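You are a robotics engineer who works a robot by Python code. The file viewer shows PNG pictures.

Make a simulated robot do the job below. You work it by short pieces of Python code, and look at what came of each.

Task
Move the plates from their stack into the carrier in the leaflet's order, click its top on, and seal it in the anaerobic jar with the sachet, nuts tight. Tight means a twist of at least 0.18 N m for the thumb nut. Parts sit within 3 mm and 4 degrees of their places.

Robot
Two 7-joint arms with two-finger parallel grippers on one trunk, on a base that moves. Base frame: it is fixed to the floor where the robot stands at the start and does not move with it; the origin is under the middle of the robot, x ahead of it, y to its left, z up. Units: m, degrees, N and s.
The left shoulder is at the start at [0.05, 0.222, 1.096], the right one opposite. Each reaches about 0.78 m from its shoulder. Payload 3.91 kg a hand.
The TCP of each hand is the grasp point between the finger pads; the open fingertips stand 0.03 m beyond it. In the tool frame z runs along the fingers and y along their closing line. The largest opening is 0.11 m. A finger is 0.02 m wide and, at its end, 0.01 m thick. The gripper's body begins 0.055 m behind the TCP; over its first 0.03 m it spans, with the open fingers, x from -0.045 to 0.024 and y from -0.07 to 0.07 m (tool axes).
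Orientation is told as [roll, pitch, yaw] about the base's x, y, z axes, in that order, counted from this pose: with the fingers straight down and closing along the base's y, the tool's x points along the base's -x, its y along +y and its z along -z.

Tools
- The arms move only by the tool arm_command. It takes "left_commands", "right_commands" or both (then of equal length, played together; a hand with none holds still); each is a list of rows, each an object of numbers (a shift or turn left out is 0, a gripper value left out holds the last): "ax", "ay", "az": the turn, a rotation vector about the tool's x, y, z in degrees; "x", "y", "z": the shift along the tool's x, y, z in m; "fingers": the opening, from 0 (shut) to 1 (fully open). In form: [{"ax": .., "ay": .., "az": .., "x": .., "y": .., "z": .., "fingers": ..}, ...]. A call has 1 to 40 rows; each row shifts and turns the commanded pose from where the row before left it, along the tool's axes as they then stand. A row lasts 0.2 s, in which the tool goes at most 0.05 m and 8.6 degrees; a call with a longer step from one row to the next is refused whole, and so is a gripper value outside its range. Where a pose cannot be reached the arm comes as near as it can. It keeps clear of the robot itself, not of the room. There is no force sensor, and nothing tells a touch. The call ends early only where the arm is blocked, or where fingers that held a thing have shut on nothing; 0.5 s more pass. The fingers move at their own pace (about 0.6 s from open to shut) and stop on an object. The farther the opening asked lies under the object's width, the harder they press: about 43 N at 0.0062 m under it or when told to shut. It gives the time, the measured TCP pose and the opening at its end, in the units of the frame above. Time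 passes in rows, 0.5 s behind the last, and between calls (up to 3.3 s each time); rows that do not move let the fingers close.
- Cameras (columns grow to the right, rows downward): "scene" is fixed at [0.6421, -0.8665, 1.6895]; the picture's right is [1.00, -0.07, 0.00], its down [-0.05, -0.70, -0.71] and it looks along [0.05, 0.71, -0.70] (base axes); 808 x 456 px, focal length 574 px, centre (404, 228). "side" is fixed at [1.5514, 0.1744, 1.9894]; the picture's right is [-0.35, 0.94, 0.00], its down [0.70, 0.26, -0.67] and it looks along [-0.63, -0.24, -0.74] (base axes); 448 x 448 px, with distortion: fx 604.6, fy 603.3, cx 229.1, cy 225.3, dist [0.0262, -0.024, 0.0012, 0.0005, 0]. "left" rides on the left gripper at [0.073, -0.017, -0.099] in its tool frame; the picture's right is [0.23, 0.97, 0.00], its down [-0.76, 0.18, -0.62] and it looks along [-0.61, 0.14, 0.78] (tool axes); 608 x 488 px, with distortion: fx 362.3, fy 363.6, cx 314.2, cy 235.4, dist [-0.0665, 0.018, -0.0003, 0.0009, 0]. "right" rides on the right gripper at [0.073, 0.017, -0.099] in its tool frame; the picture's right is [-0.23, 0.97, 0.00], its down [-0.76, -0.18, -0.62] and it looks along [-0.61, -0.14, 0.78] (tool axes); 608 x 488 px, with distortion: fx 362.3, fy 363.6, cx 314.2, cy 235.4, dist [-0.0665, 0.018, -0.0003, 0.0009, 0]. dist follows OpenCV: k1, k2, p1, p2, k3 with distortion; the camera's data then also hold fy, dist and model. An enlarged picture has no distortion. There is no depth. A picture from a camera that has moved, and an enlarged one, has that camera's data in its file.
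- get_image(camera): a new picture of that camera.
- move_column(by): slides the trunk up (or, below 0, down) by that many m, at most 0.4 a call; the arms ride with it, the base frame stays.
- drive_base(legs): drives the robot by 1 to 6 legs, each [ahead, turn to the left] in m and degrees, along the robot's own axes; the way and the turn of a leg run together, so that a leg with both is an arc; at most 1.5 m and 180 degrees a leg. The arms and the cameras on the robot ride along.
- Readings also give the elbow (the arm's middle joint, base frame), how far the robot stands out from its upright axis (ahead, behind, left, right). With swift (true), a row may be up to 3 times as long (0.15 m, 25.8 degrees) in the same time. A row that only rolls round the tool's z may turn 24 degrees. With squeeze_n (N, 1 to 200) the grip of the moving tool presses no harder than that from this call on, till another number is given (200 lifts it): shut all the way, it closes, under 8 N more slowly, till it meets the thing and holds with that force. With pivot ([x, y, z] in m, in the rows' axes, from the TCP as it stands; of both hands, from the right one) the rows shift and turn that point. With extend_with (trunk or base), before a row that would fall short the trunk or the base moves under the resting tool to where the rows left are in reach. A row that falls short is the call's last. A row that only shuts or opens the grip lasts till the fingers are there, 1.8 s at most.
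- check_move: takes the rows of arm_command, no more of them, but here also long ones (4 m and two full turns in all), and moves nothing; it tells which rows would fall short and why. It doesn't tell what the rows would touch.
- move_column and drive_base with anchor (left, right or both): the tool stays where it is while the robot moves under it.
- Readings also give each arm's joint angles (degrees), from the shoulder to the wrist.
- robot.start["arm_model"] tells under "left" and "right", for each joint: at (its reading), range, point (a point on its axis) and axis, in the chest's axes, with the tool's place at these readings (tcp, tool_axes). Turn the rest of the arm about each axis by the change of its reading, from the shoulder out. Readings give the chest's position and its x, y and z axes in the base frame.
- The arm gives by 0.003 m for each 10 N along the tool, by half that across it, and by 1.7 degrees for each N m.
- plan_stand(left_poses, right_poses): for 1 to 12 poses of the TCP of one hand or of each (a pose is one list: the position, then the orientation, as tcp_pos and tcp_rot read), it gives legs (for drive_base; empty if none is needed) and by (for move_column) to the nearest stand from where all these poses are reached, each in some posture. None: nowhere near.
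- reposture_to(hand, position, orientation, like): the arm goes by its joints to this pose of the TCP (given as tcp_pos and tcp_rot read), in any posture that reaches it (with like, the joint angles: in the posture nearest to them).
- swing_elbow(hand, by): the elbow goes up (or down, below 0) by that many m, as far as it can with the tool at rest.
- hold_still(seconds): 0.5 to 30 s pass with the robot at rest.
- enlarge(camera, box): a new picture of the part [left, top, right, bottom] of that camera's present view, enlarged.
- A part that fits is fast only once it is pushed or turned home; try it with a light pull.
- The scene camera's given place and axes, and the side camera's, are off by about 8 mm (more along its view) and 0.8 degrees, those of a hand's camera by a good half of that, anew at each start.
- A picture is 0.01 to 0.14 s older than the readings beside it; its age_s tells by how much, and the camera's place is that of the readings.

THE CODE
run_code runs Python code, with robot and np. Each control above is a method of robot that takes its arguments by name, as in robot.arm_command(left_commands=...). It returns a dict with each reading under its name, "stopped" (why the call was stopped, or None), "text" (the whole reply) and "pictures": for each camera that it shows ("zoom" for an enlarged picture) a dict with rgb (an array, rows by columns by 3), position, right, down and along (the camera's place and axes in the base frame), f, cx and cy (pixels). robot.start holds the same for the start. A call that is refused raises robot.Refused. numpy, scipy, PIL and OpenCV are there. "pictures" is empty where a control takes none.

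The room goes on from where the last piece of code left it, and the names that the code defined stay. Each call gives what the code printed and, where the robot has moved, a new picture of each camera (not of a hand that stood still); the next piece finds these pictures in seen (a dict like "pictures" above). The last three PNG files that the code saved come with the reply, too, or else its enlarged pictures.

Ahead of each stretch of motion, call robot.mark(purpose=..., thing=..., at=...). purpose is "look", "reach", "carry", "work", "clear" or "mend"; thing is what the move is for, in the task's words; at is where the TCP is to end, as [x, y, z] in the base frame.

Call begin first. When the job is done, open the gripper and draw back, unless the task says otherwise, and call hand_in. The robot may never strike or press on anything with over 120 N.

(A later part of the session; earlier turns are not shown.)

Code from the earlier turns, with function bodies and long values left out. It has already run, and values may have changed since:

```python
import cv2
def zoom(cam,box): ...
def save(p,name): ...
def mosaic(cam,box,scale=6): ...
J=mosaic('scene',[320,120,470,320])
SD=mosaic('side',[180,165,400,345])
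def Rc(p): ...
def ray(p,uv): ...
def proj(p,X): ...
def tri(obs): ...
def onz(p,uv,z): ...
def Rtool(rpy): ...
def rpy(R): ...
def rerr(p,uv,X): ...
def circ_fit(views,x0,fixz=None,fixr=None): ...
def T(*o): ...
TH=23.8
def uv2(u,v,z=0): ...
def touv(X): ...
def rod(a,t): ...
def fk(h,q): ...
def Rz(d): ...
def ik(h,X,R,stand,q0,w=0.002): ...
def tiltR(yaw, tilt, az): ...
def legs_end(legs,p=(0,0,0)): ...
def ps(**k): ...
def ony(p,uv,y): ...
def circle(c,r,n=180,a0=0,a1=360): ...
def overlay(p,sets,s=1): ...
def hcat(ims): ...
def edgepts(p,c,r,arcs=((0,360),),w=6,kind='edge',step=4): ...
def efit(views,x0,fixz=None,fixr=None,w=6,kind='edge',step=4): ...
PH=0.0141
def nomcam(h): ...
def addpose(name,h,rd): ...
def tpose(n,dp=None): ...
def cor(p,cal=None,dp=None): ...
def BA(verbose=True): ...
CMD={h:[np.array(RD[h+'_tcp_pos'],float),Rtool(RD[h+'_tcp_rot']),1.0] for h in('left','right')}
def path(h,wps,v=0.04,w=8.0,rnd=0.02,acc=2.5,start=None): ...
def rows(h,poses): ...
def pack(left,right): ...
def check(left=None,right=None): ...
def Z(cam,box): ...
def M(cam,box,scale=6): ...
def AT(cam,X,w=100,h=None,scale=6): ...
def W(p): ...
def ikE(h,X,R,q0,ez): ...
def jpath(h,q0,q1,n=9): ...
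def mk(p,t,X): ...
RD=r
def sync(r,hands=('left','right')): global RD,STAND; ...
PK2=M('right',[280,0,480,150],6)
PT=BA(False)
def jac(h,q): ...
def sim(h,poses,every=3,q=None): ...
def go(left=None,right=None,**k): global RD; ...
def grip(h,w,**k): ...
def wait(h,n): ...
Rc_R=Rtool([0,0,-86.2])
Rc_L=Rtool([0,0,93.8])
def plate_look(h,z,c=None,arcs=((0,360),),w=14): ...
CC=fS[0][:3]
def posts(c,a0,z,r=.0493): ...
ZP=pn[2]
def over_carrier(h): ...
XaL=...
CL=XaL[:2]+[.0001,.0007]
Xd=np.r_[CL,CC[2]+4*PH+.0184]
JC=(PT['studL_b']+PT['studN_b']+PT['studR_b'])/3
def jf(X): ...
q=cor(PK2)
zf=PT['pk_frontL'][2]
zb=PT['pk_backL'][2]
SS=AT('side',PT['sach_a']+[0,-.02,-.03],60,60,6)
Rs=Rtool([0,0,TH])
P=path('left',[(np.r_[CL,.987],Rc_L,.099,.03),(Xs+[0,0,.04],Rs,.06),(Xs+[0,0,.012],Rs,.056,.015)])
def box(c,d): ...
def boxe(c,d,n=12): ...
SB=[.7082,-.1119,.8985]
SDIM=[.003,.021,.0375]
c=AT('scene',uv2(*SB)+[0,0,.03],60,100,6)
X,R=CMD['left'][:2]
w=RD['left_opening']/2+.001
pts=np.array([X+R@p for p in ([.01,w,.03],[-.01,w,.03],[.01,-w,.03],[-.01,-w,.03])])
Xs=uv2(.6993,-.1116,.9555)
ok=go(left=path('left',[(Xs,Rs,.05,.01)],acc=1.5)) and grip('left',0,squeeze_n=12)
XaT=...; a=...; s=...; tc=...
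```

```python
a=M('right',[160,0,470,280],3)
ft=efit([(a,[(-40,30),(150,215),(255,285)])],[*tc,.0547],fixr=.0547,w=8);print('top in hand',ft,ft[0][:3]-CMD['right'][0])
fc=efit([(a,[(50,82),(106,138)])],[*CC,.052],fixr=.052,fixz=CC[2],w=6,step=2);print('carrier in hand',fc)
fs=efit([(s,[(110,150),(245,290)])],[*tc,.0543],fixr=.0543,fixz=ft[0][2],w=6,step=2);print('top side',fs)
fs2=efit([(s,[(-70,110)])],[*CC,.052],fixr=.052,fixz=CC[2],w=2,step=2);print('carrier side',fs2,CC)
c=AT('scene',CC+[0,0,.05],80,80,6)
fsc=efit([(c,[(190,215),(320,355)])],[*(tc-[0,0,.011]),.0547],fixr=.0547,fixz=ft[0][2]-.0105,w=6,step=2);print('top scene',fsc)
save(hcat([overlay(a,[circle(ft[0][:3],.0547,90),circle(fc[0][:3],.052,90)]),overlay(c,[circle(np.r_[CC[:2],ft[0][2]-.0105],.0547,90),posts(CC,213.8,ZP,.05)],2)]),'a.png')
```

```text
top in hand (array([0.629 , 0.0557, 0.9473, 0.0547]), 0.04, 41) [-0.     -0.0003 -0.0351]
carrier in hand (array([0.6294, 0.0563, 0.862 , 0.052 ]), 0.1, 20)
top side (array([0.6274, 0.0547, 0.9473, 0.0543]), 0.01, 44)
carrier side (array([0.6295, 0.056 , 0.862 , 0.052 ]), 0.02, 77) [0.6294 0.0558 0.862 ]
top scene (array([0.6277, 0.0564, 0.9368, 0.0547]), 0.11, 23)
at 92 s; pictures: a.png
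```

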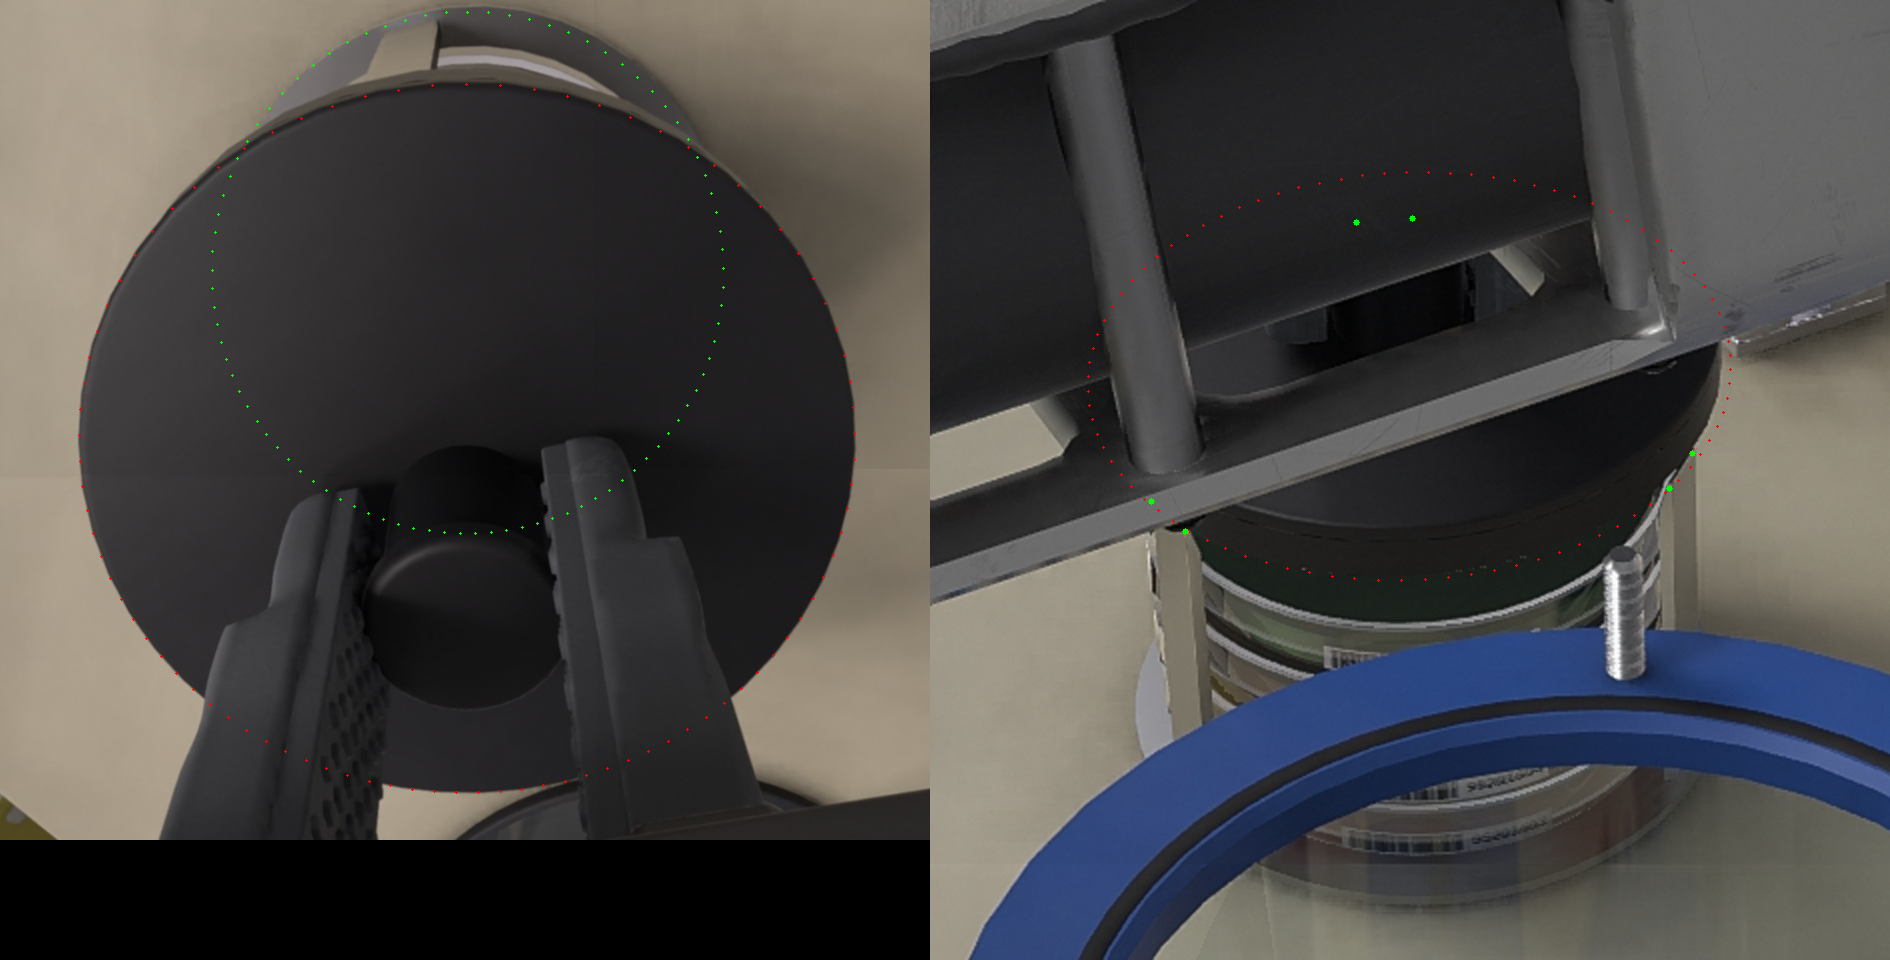

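```python
CT=XaT[:2]+[.0013,.0004]
mk('carry','carrier top',np.r_[CT,.9693])
go(right=path('right',[(np.r_[CT,.979],Rc_R,None,.005),(np.r_[CT,.9693],Rc_R,None,.004)],acc=1.5))
def top_state(c0,show='a.png'):
    s=AT('side',c0-[0,0,.02],90,110,6);c=AT('scene',c0-[0,0,.02],80,80,6)
    f=efit([(s,[(110,150),(245,290)])],[*c0,.0543],fixr=.0543,fixz=c0[2],w=8,step=2);print('top side (fixed z)',f,np.round(touv(f[0][:3]-c0)*1000,1))
    save(hcat([overlay(s,[circle(c0,.0543,60),circle(CC,.052,60)],1.5),overlay(c,[circle(c0,.0543,60),circle(c0-[0,0,.0105],.0547,60)],2)]),show)
top_state(np.r_[CC[:2],.9342])
```

```text
right t 92.7 [0.6307 0.0567 0.9705] [-0.1, -0.1, -86.1] err [0.4 0.3 1.2] [-0.11  0.09  0.1 ] open 0.0235 q [  93.   16. -104.   95.  -88.   77.   16.] elb [ 0.56 -0.48  1.23]
top side (fixed z) (array([0.6291, 0.0554, 0.9342, 0.0543]), 0.05, 44) [-0.5 -0.2  0. ]
at 93 s; pictures: scene, right, side, a.png
```

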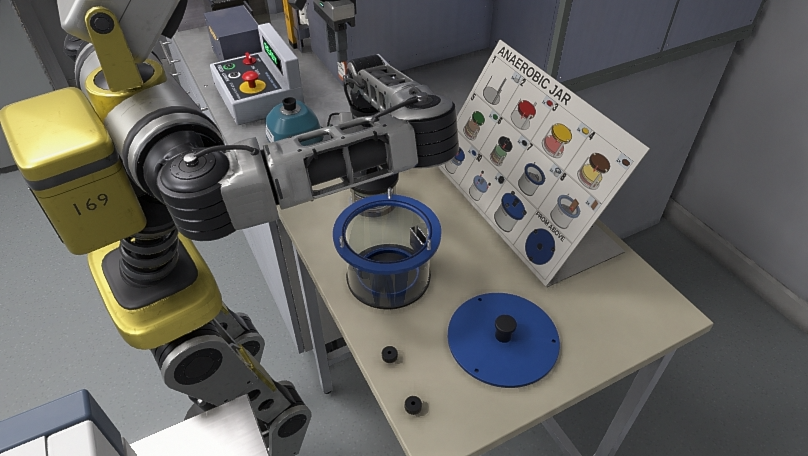

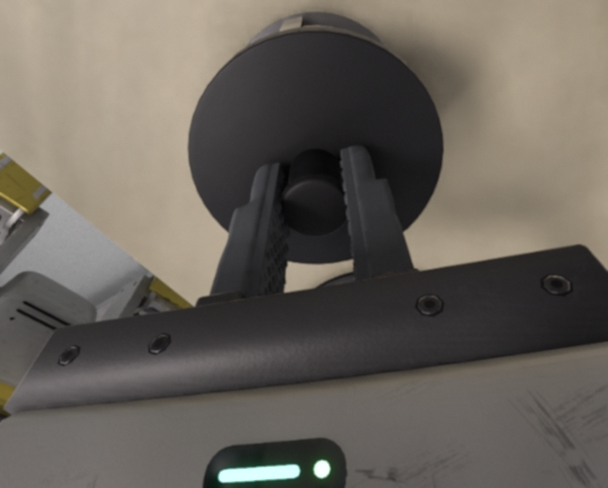

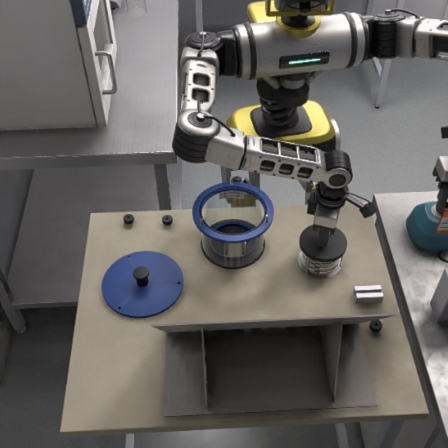

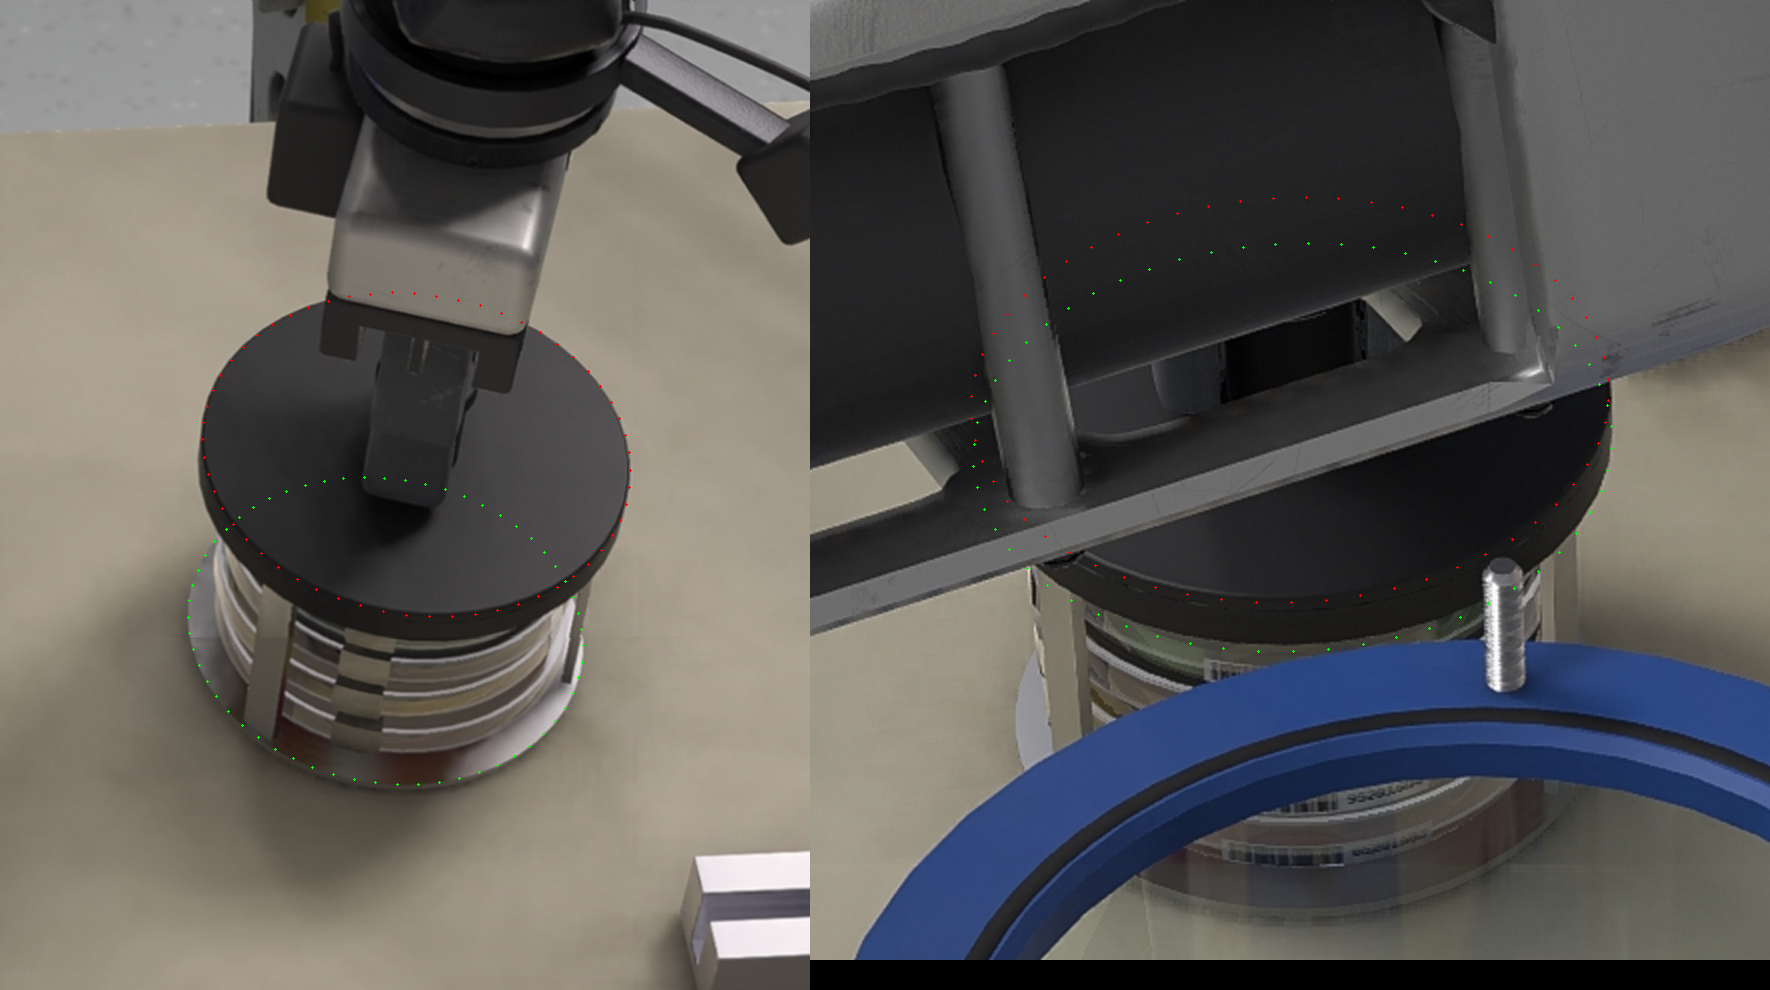

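```python
mk('work','carrier top',np.r_[CT,.9615])
go(right=path('right',[(np.r_[CT,.9615],Rc_R,None,.0025)],acc=1.5))
top_state(np.r_[CC[:2],.9342])
```

```text
right t 93.8 [0.6307 0.0567 0.9702] [-0.1, 0.2, -86.2] err [0.4 0.3 8.7] [0.19 0.11 0.  ] open 0.0235 q [  93.   16. -104.   94.  -88.   76.   16.] elb [ 0.56 -0.48  1.23]
top side (fixed z) (array([0.6294, 0.056 , 0.9342, 0.0543]), 0.01, 44) [0.1 0.2 0. ]
at 94 s; pictures: scene, side, a.png
```

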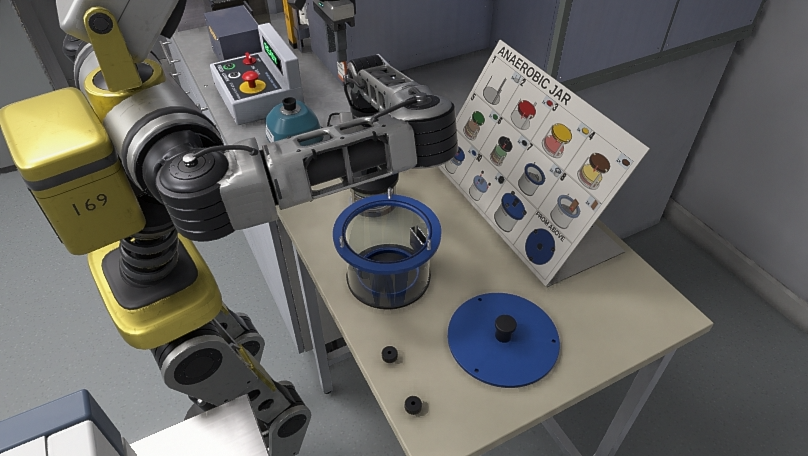

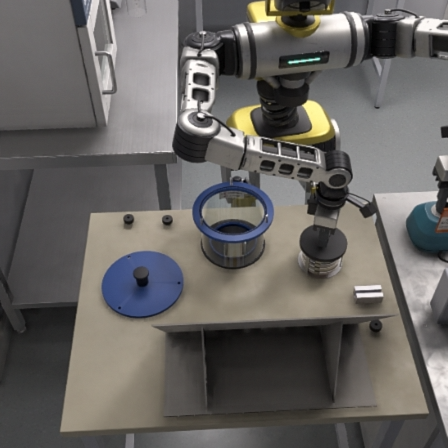

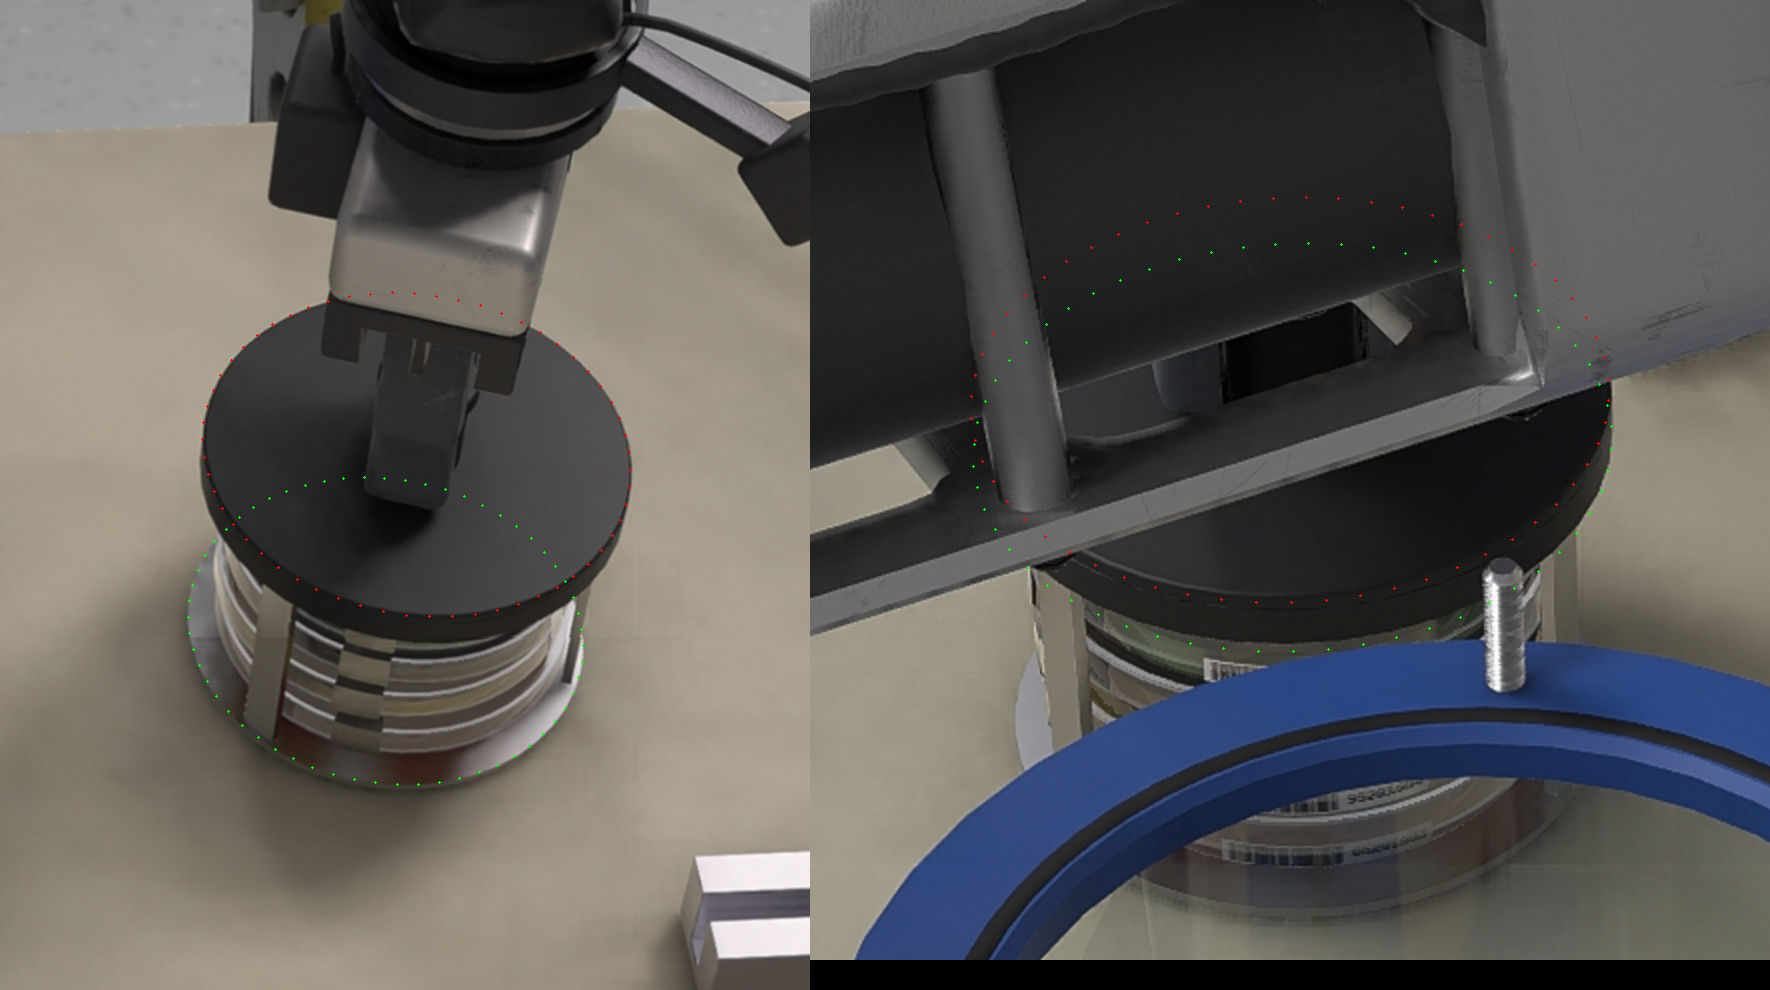

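```python
mk('work','carrier top',np.r_[CT,.9785])
go(right=path('right',[(np.r_[CT,.9785],Rc_R,None,.005)],acc=1.5))
top_state(np.r_[CC[:2],.9425])
```

```text
right t 95.3 [0.6289 0.0551 0.979 ] [-0.1, 0.0, -86.0] err [-1.4 -1.3  0.5] [-0.01  0.1   0.2 ] open 0.0235 q [  94.   16. -104.   95.  -87.   76.   16.] elb [ 0.56 -0.48  1.24]
top side (fixed z) (array([0.6282, 0.0549, 0.9425, 0.0543]), 0.02, 44) [-1.5 -0.4  0. ]
at 95 s; pictures: scene, right, side, a.png
```

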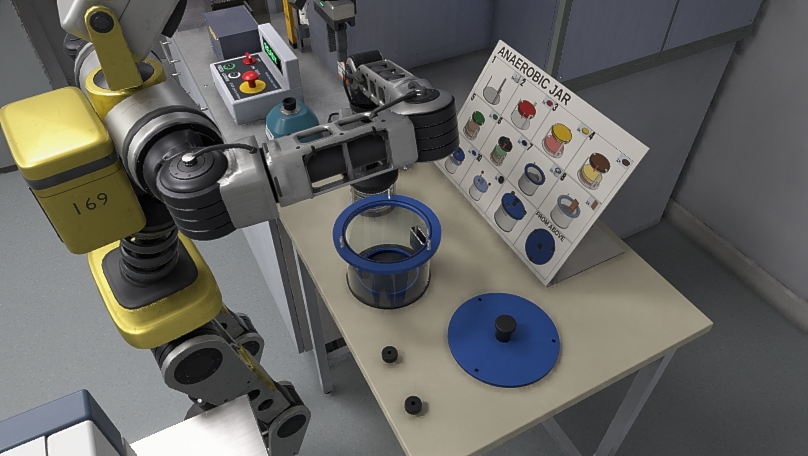

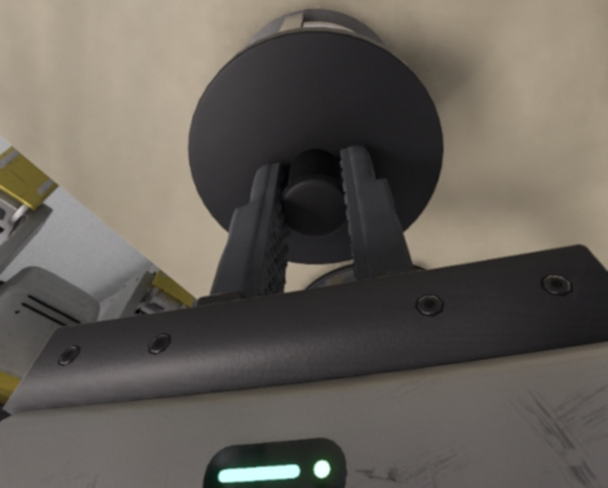

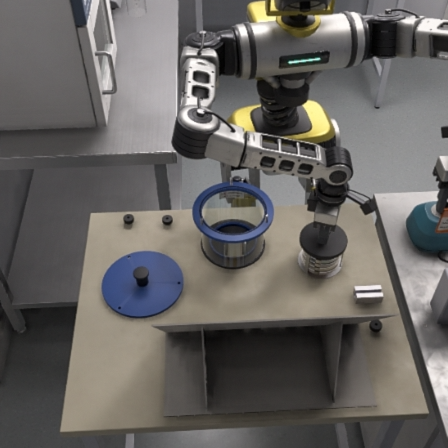

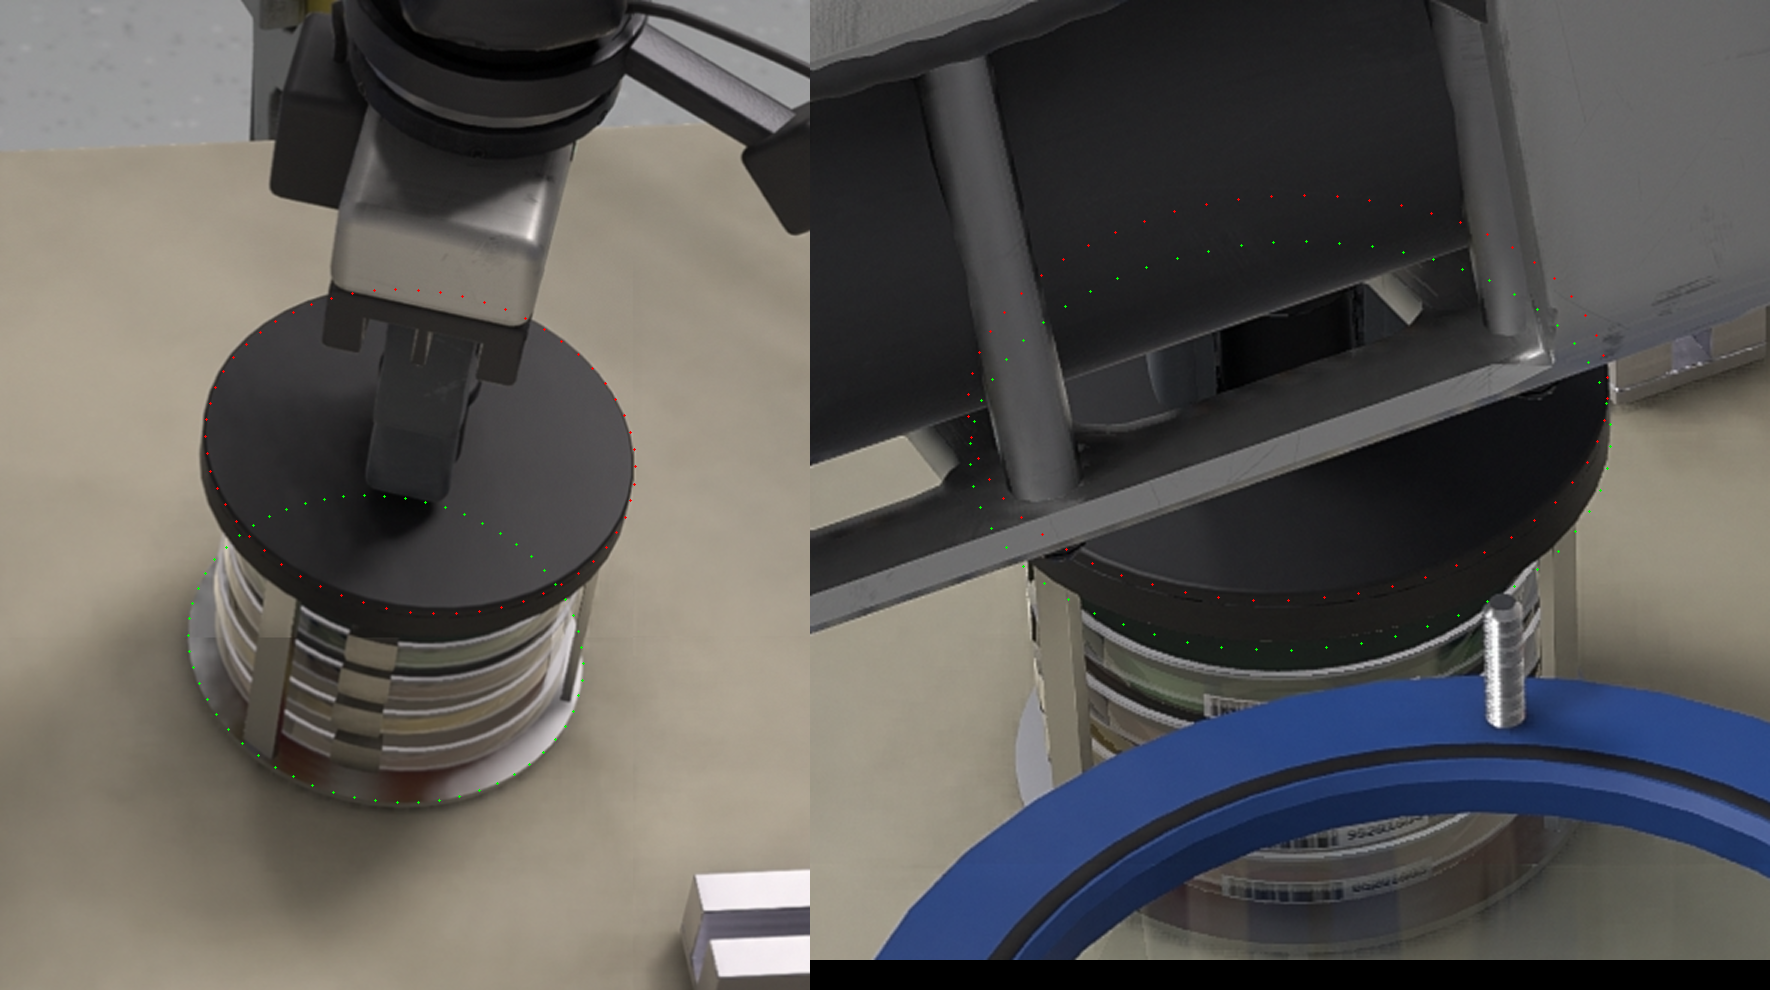

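```python
CT=CT+[-.0002,0]
mk('work','carrier top',np.r_[CT,.956])
go(right=path('right',[(np.r_[CT,.993],Rc_R,None,.008)],acc=1.5)+path('right',[(np.r_[CT,.979],Rc_R,None,.007),(np.r_[CT,.970],Rc_R,None,.004),(np.r_[CT,.956],Rc_R,None,.003)],acc=1.5,start=(np.r_[CT,.993],Rc_R,0)))
top_state(np.r_[CC[:2],.9342])
```

```text
right t 98.4 [0.6298 0.0561 0.969 ] [0.0, 0.5, -86.1] err [-0.3 -0.3 13. ] [0.5  0.03 0.1 ] open 0.0235 q [  93.   16. -105.   94.  -88.   76.   16.] elb [ 0.56 -0.48  1.23]
top side (fixed z) (array([0.6302, 0.0557, 0.9342, 0.0543]), 0.0, 44) [ 0.7 -0.4  0. ]
at 98 s; pictures: scene, right, side, a.png
```

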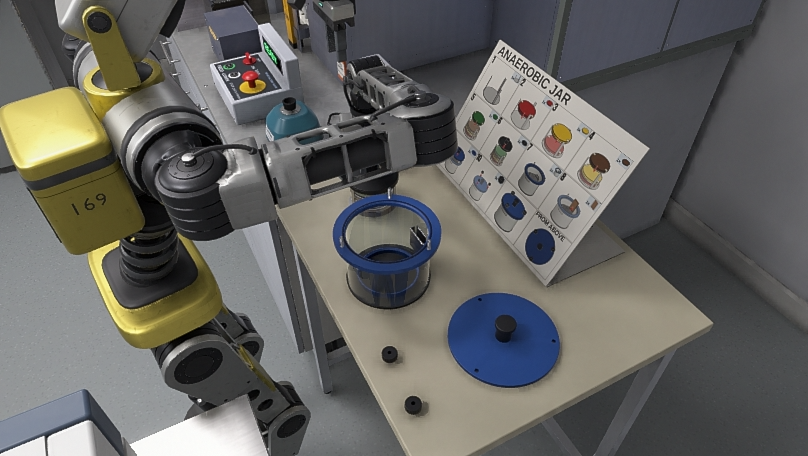

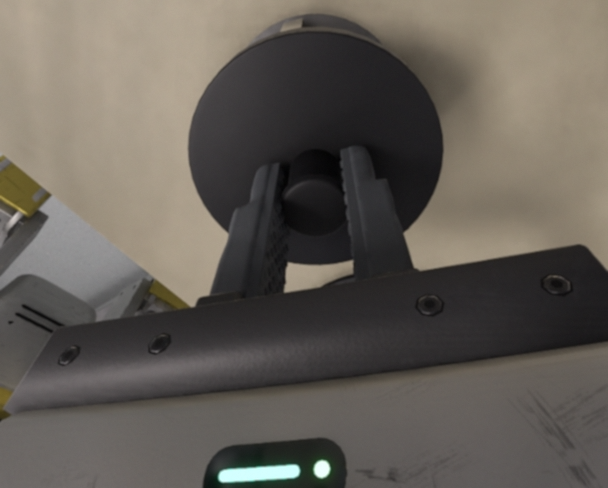

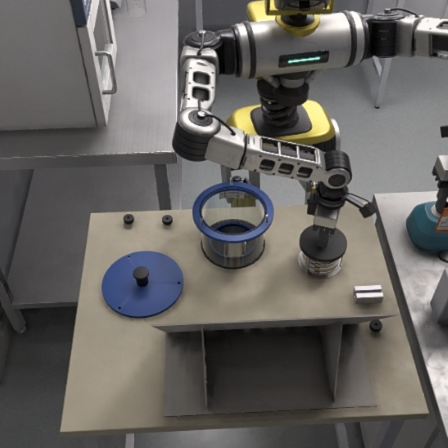

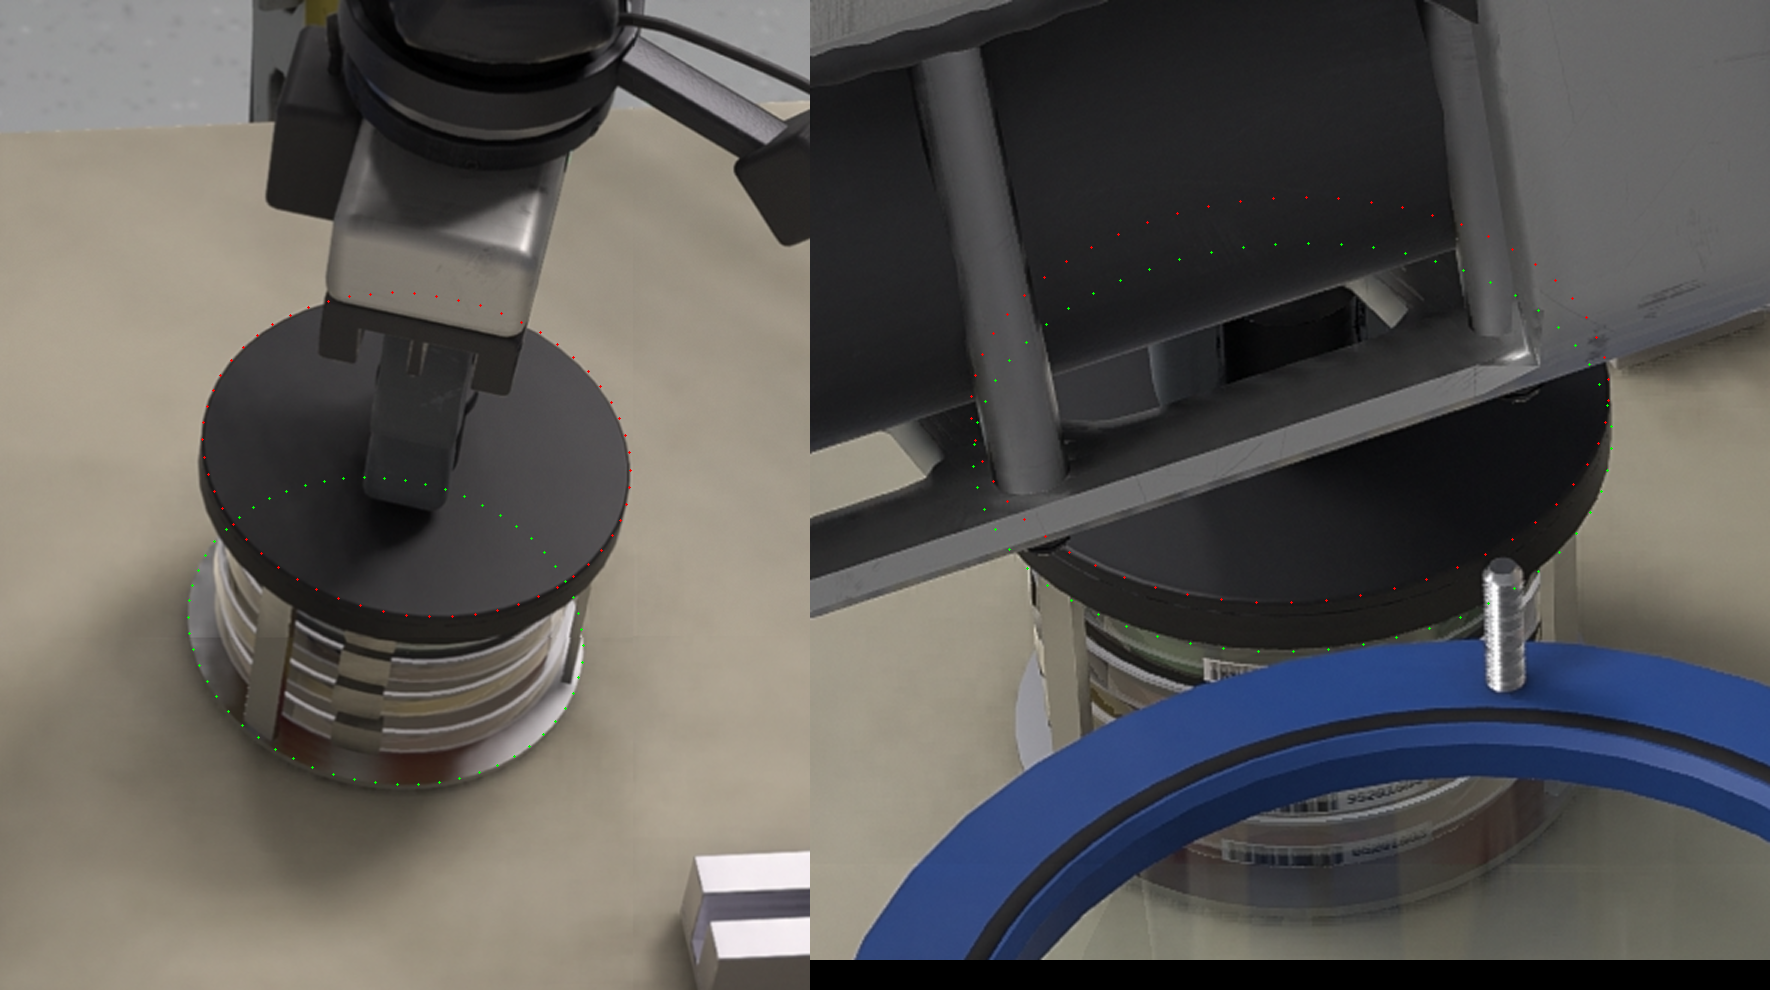

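```python
mk('work','carrier top',np.r_[CT,.9785])
go(right=path('right',[(np.r_[CT,.9785],Rc_R,None,.005)],acc=1.5))
top_state(np.r_[CC[:2],.9425])
```

```text
right t 100.1 [0.6302 0.0558 0.9772] [-0.1, -0.1, -86.1] err [ 0.1 -0.6 -1.3] [-0.11  0.09  0.1 ] open 0.0235 q [  94.   16. -104.   95.  -87.   77.   16.] elb [ 0.56 -0.48  1.24]
top side (fixed z) (array([0.6301, 0.0555, 0.9425, 0.0543]), 0.01, 44) [ 0.5 -0.6  0. ]
at 100 s; pictures: scene, right, side, a.png
```

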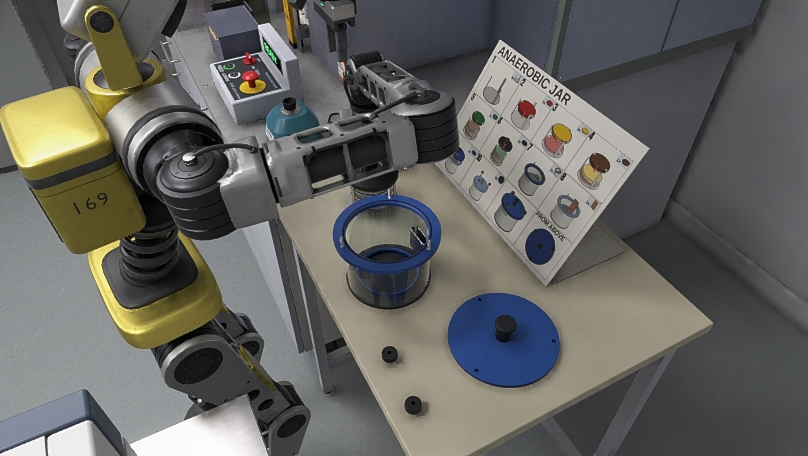

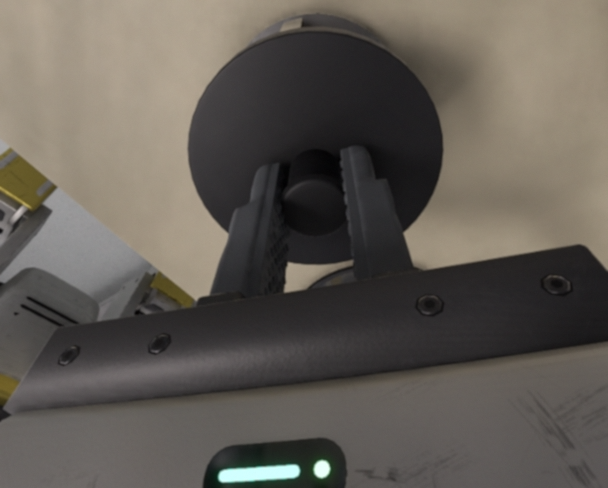

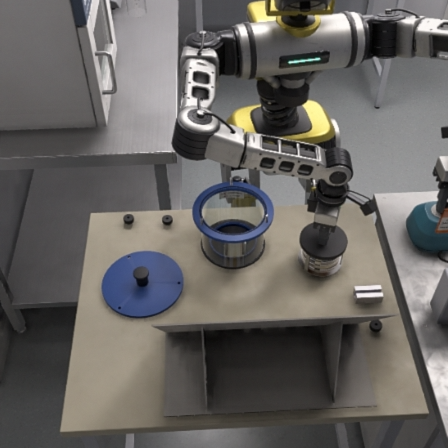

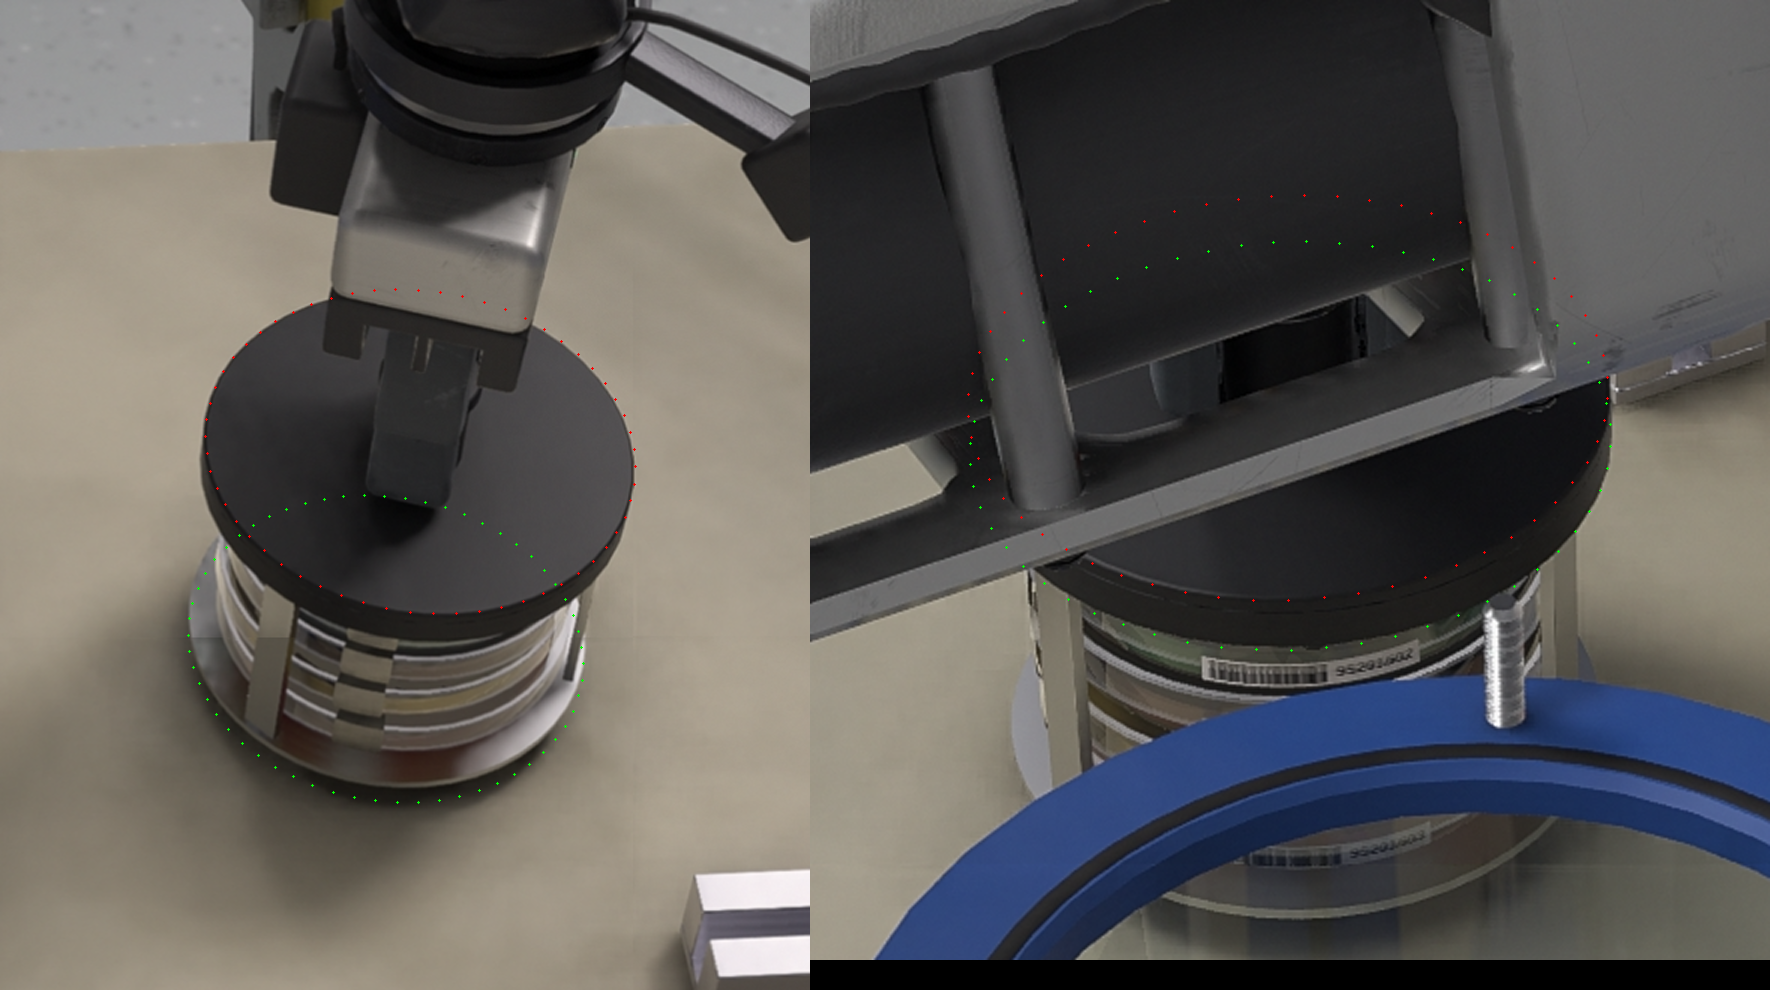

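```python
print(JC)
Rj=Rtool([0,0,-156.2])
P=path('right',[(np.r_[CT,1.0],Rc_R,None,.015),(np.r_[CT,1.135]+uv2(-.005,-.015,0),Rtool([0,0,-100]),None,.03),(np.r_[JC[:2],1.145]+uv2(0,.02,0),Rj,None,.03),(np.r_[JC[:2],1.135],Rj,None,.02),(np.r_[JC[:2],1.07],Rj,None,.02)],acc=3)
sim('right',P,4)
mk('carry','carrier',np.r_[JC[:2],.975])
go(right=P)
tc=CMD['right'][0]+[0,0,-.036]
s=AT('side',tc-[0,0,.06],110,150,6);a=M('right',[100,0,540,300],3);c=AT('scene',tc-[0,0,.06],130,150,6)
ft=efit([(a,[(-110,-40),(80,145),(185,215)])],[*tc,.0547],fixr=.0547,w=8);print('top in hand',ft,ft[0][:3]-CMD['right'][0])
fs=efit([(s,[(110,150),(245,290)])],[*tc,.0543],fixr=.0543,fixz=tc[2],w=8,step=2);print('top side',fs,jf(fs[0][:3]))
ring=np.r_[JC[:2],.8772];studs=np.array([PT['stud%s_top'%k] for k in 'LNR'])
save(hcat([overlay(s,[circle(tc,.0543,60),studs]),overlay(c,[circle(tc,.0543,60),studs,circle(tc-[0,0,.072],.052,60)])]),'a.png');save(overlay(a,[circle(JC,.0938,120),studs,circle(tc-[0,0,.072],.052,60)]),'b.png')
```

```text
[ 0.6514 -0.1573  0.9815]
0 [ 0.599 -0.203  0.981] [  95.   16. -104.   95.  -86.   77.   16.] elbow [ 0.559 -0.482  1.233] wrist [ 0.599 -0.203  1.171]
4 [ 0.597 -0.209  1.058] [102.  18. -98.  97. -79.  84.  21.] elbow [ 0.553 -0.493  1.273] wrist [ 0.597 -0.209  1.248]
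8 [ 0.583 -0.248  1.137] [112.  26. -94. 102. -70.  91.  38.] elbow [ 0.533 -0.533  1.314] wrist [ 0.583 -0.249  1.327]
12 [ 0.549 -0.341  1.142] [118.  44. -97. 119. -67.  92.  66.] elbow [ 0.489 -0.623  1.316] wrist [ 0.549 -0.341  1.332]
16 [ 0.533 -0.405  1.117] [ 118.   59. -101.  128.  -70.   92.   76.] elbow [ 0.446 -0.681  1.291] wrist [ 0.532 -0.405  1.307]
20 [ 0.533 -0.407  1.07 ] [ 113.   60. -105.  131.  -78.   86.   77.] elbow [ 0.45  -0.683  1.274] wrist [ 0.532 -0.407  1.26 ]
right t 104.8 [ 0.651  -0.1578  1.0691] [0.0, 0.0, -156.0] err [-0.4 -0.5 -0.9] [0.  0.  0.2] open 0.0235 q [ 112.   60. -105.  132.  -79.   86.   77.] elb [ 0.45 -0.69  1.28]
top in hand (array([ 0.6511, -0.1572,  1.0351,  0.0547]), 0.05, 34) [-0.0003  0.     -0.0349]
top side (array([ 0.6491, -0.1591,  1.034 ,  0.0543]), 0.09, 42) [  -2.9   -0.8 1034. ]
at 105 s; pictures: scene, right, side, a.png, b.png
```

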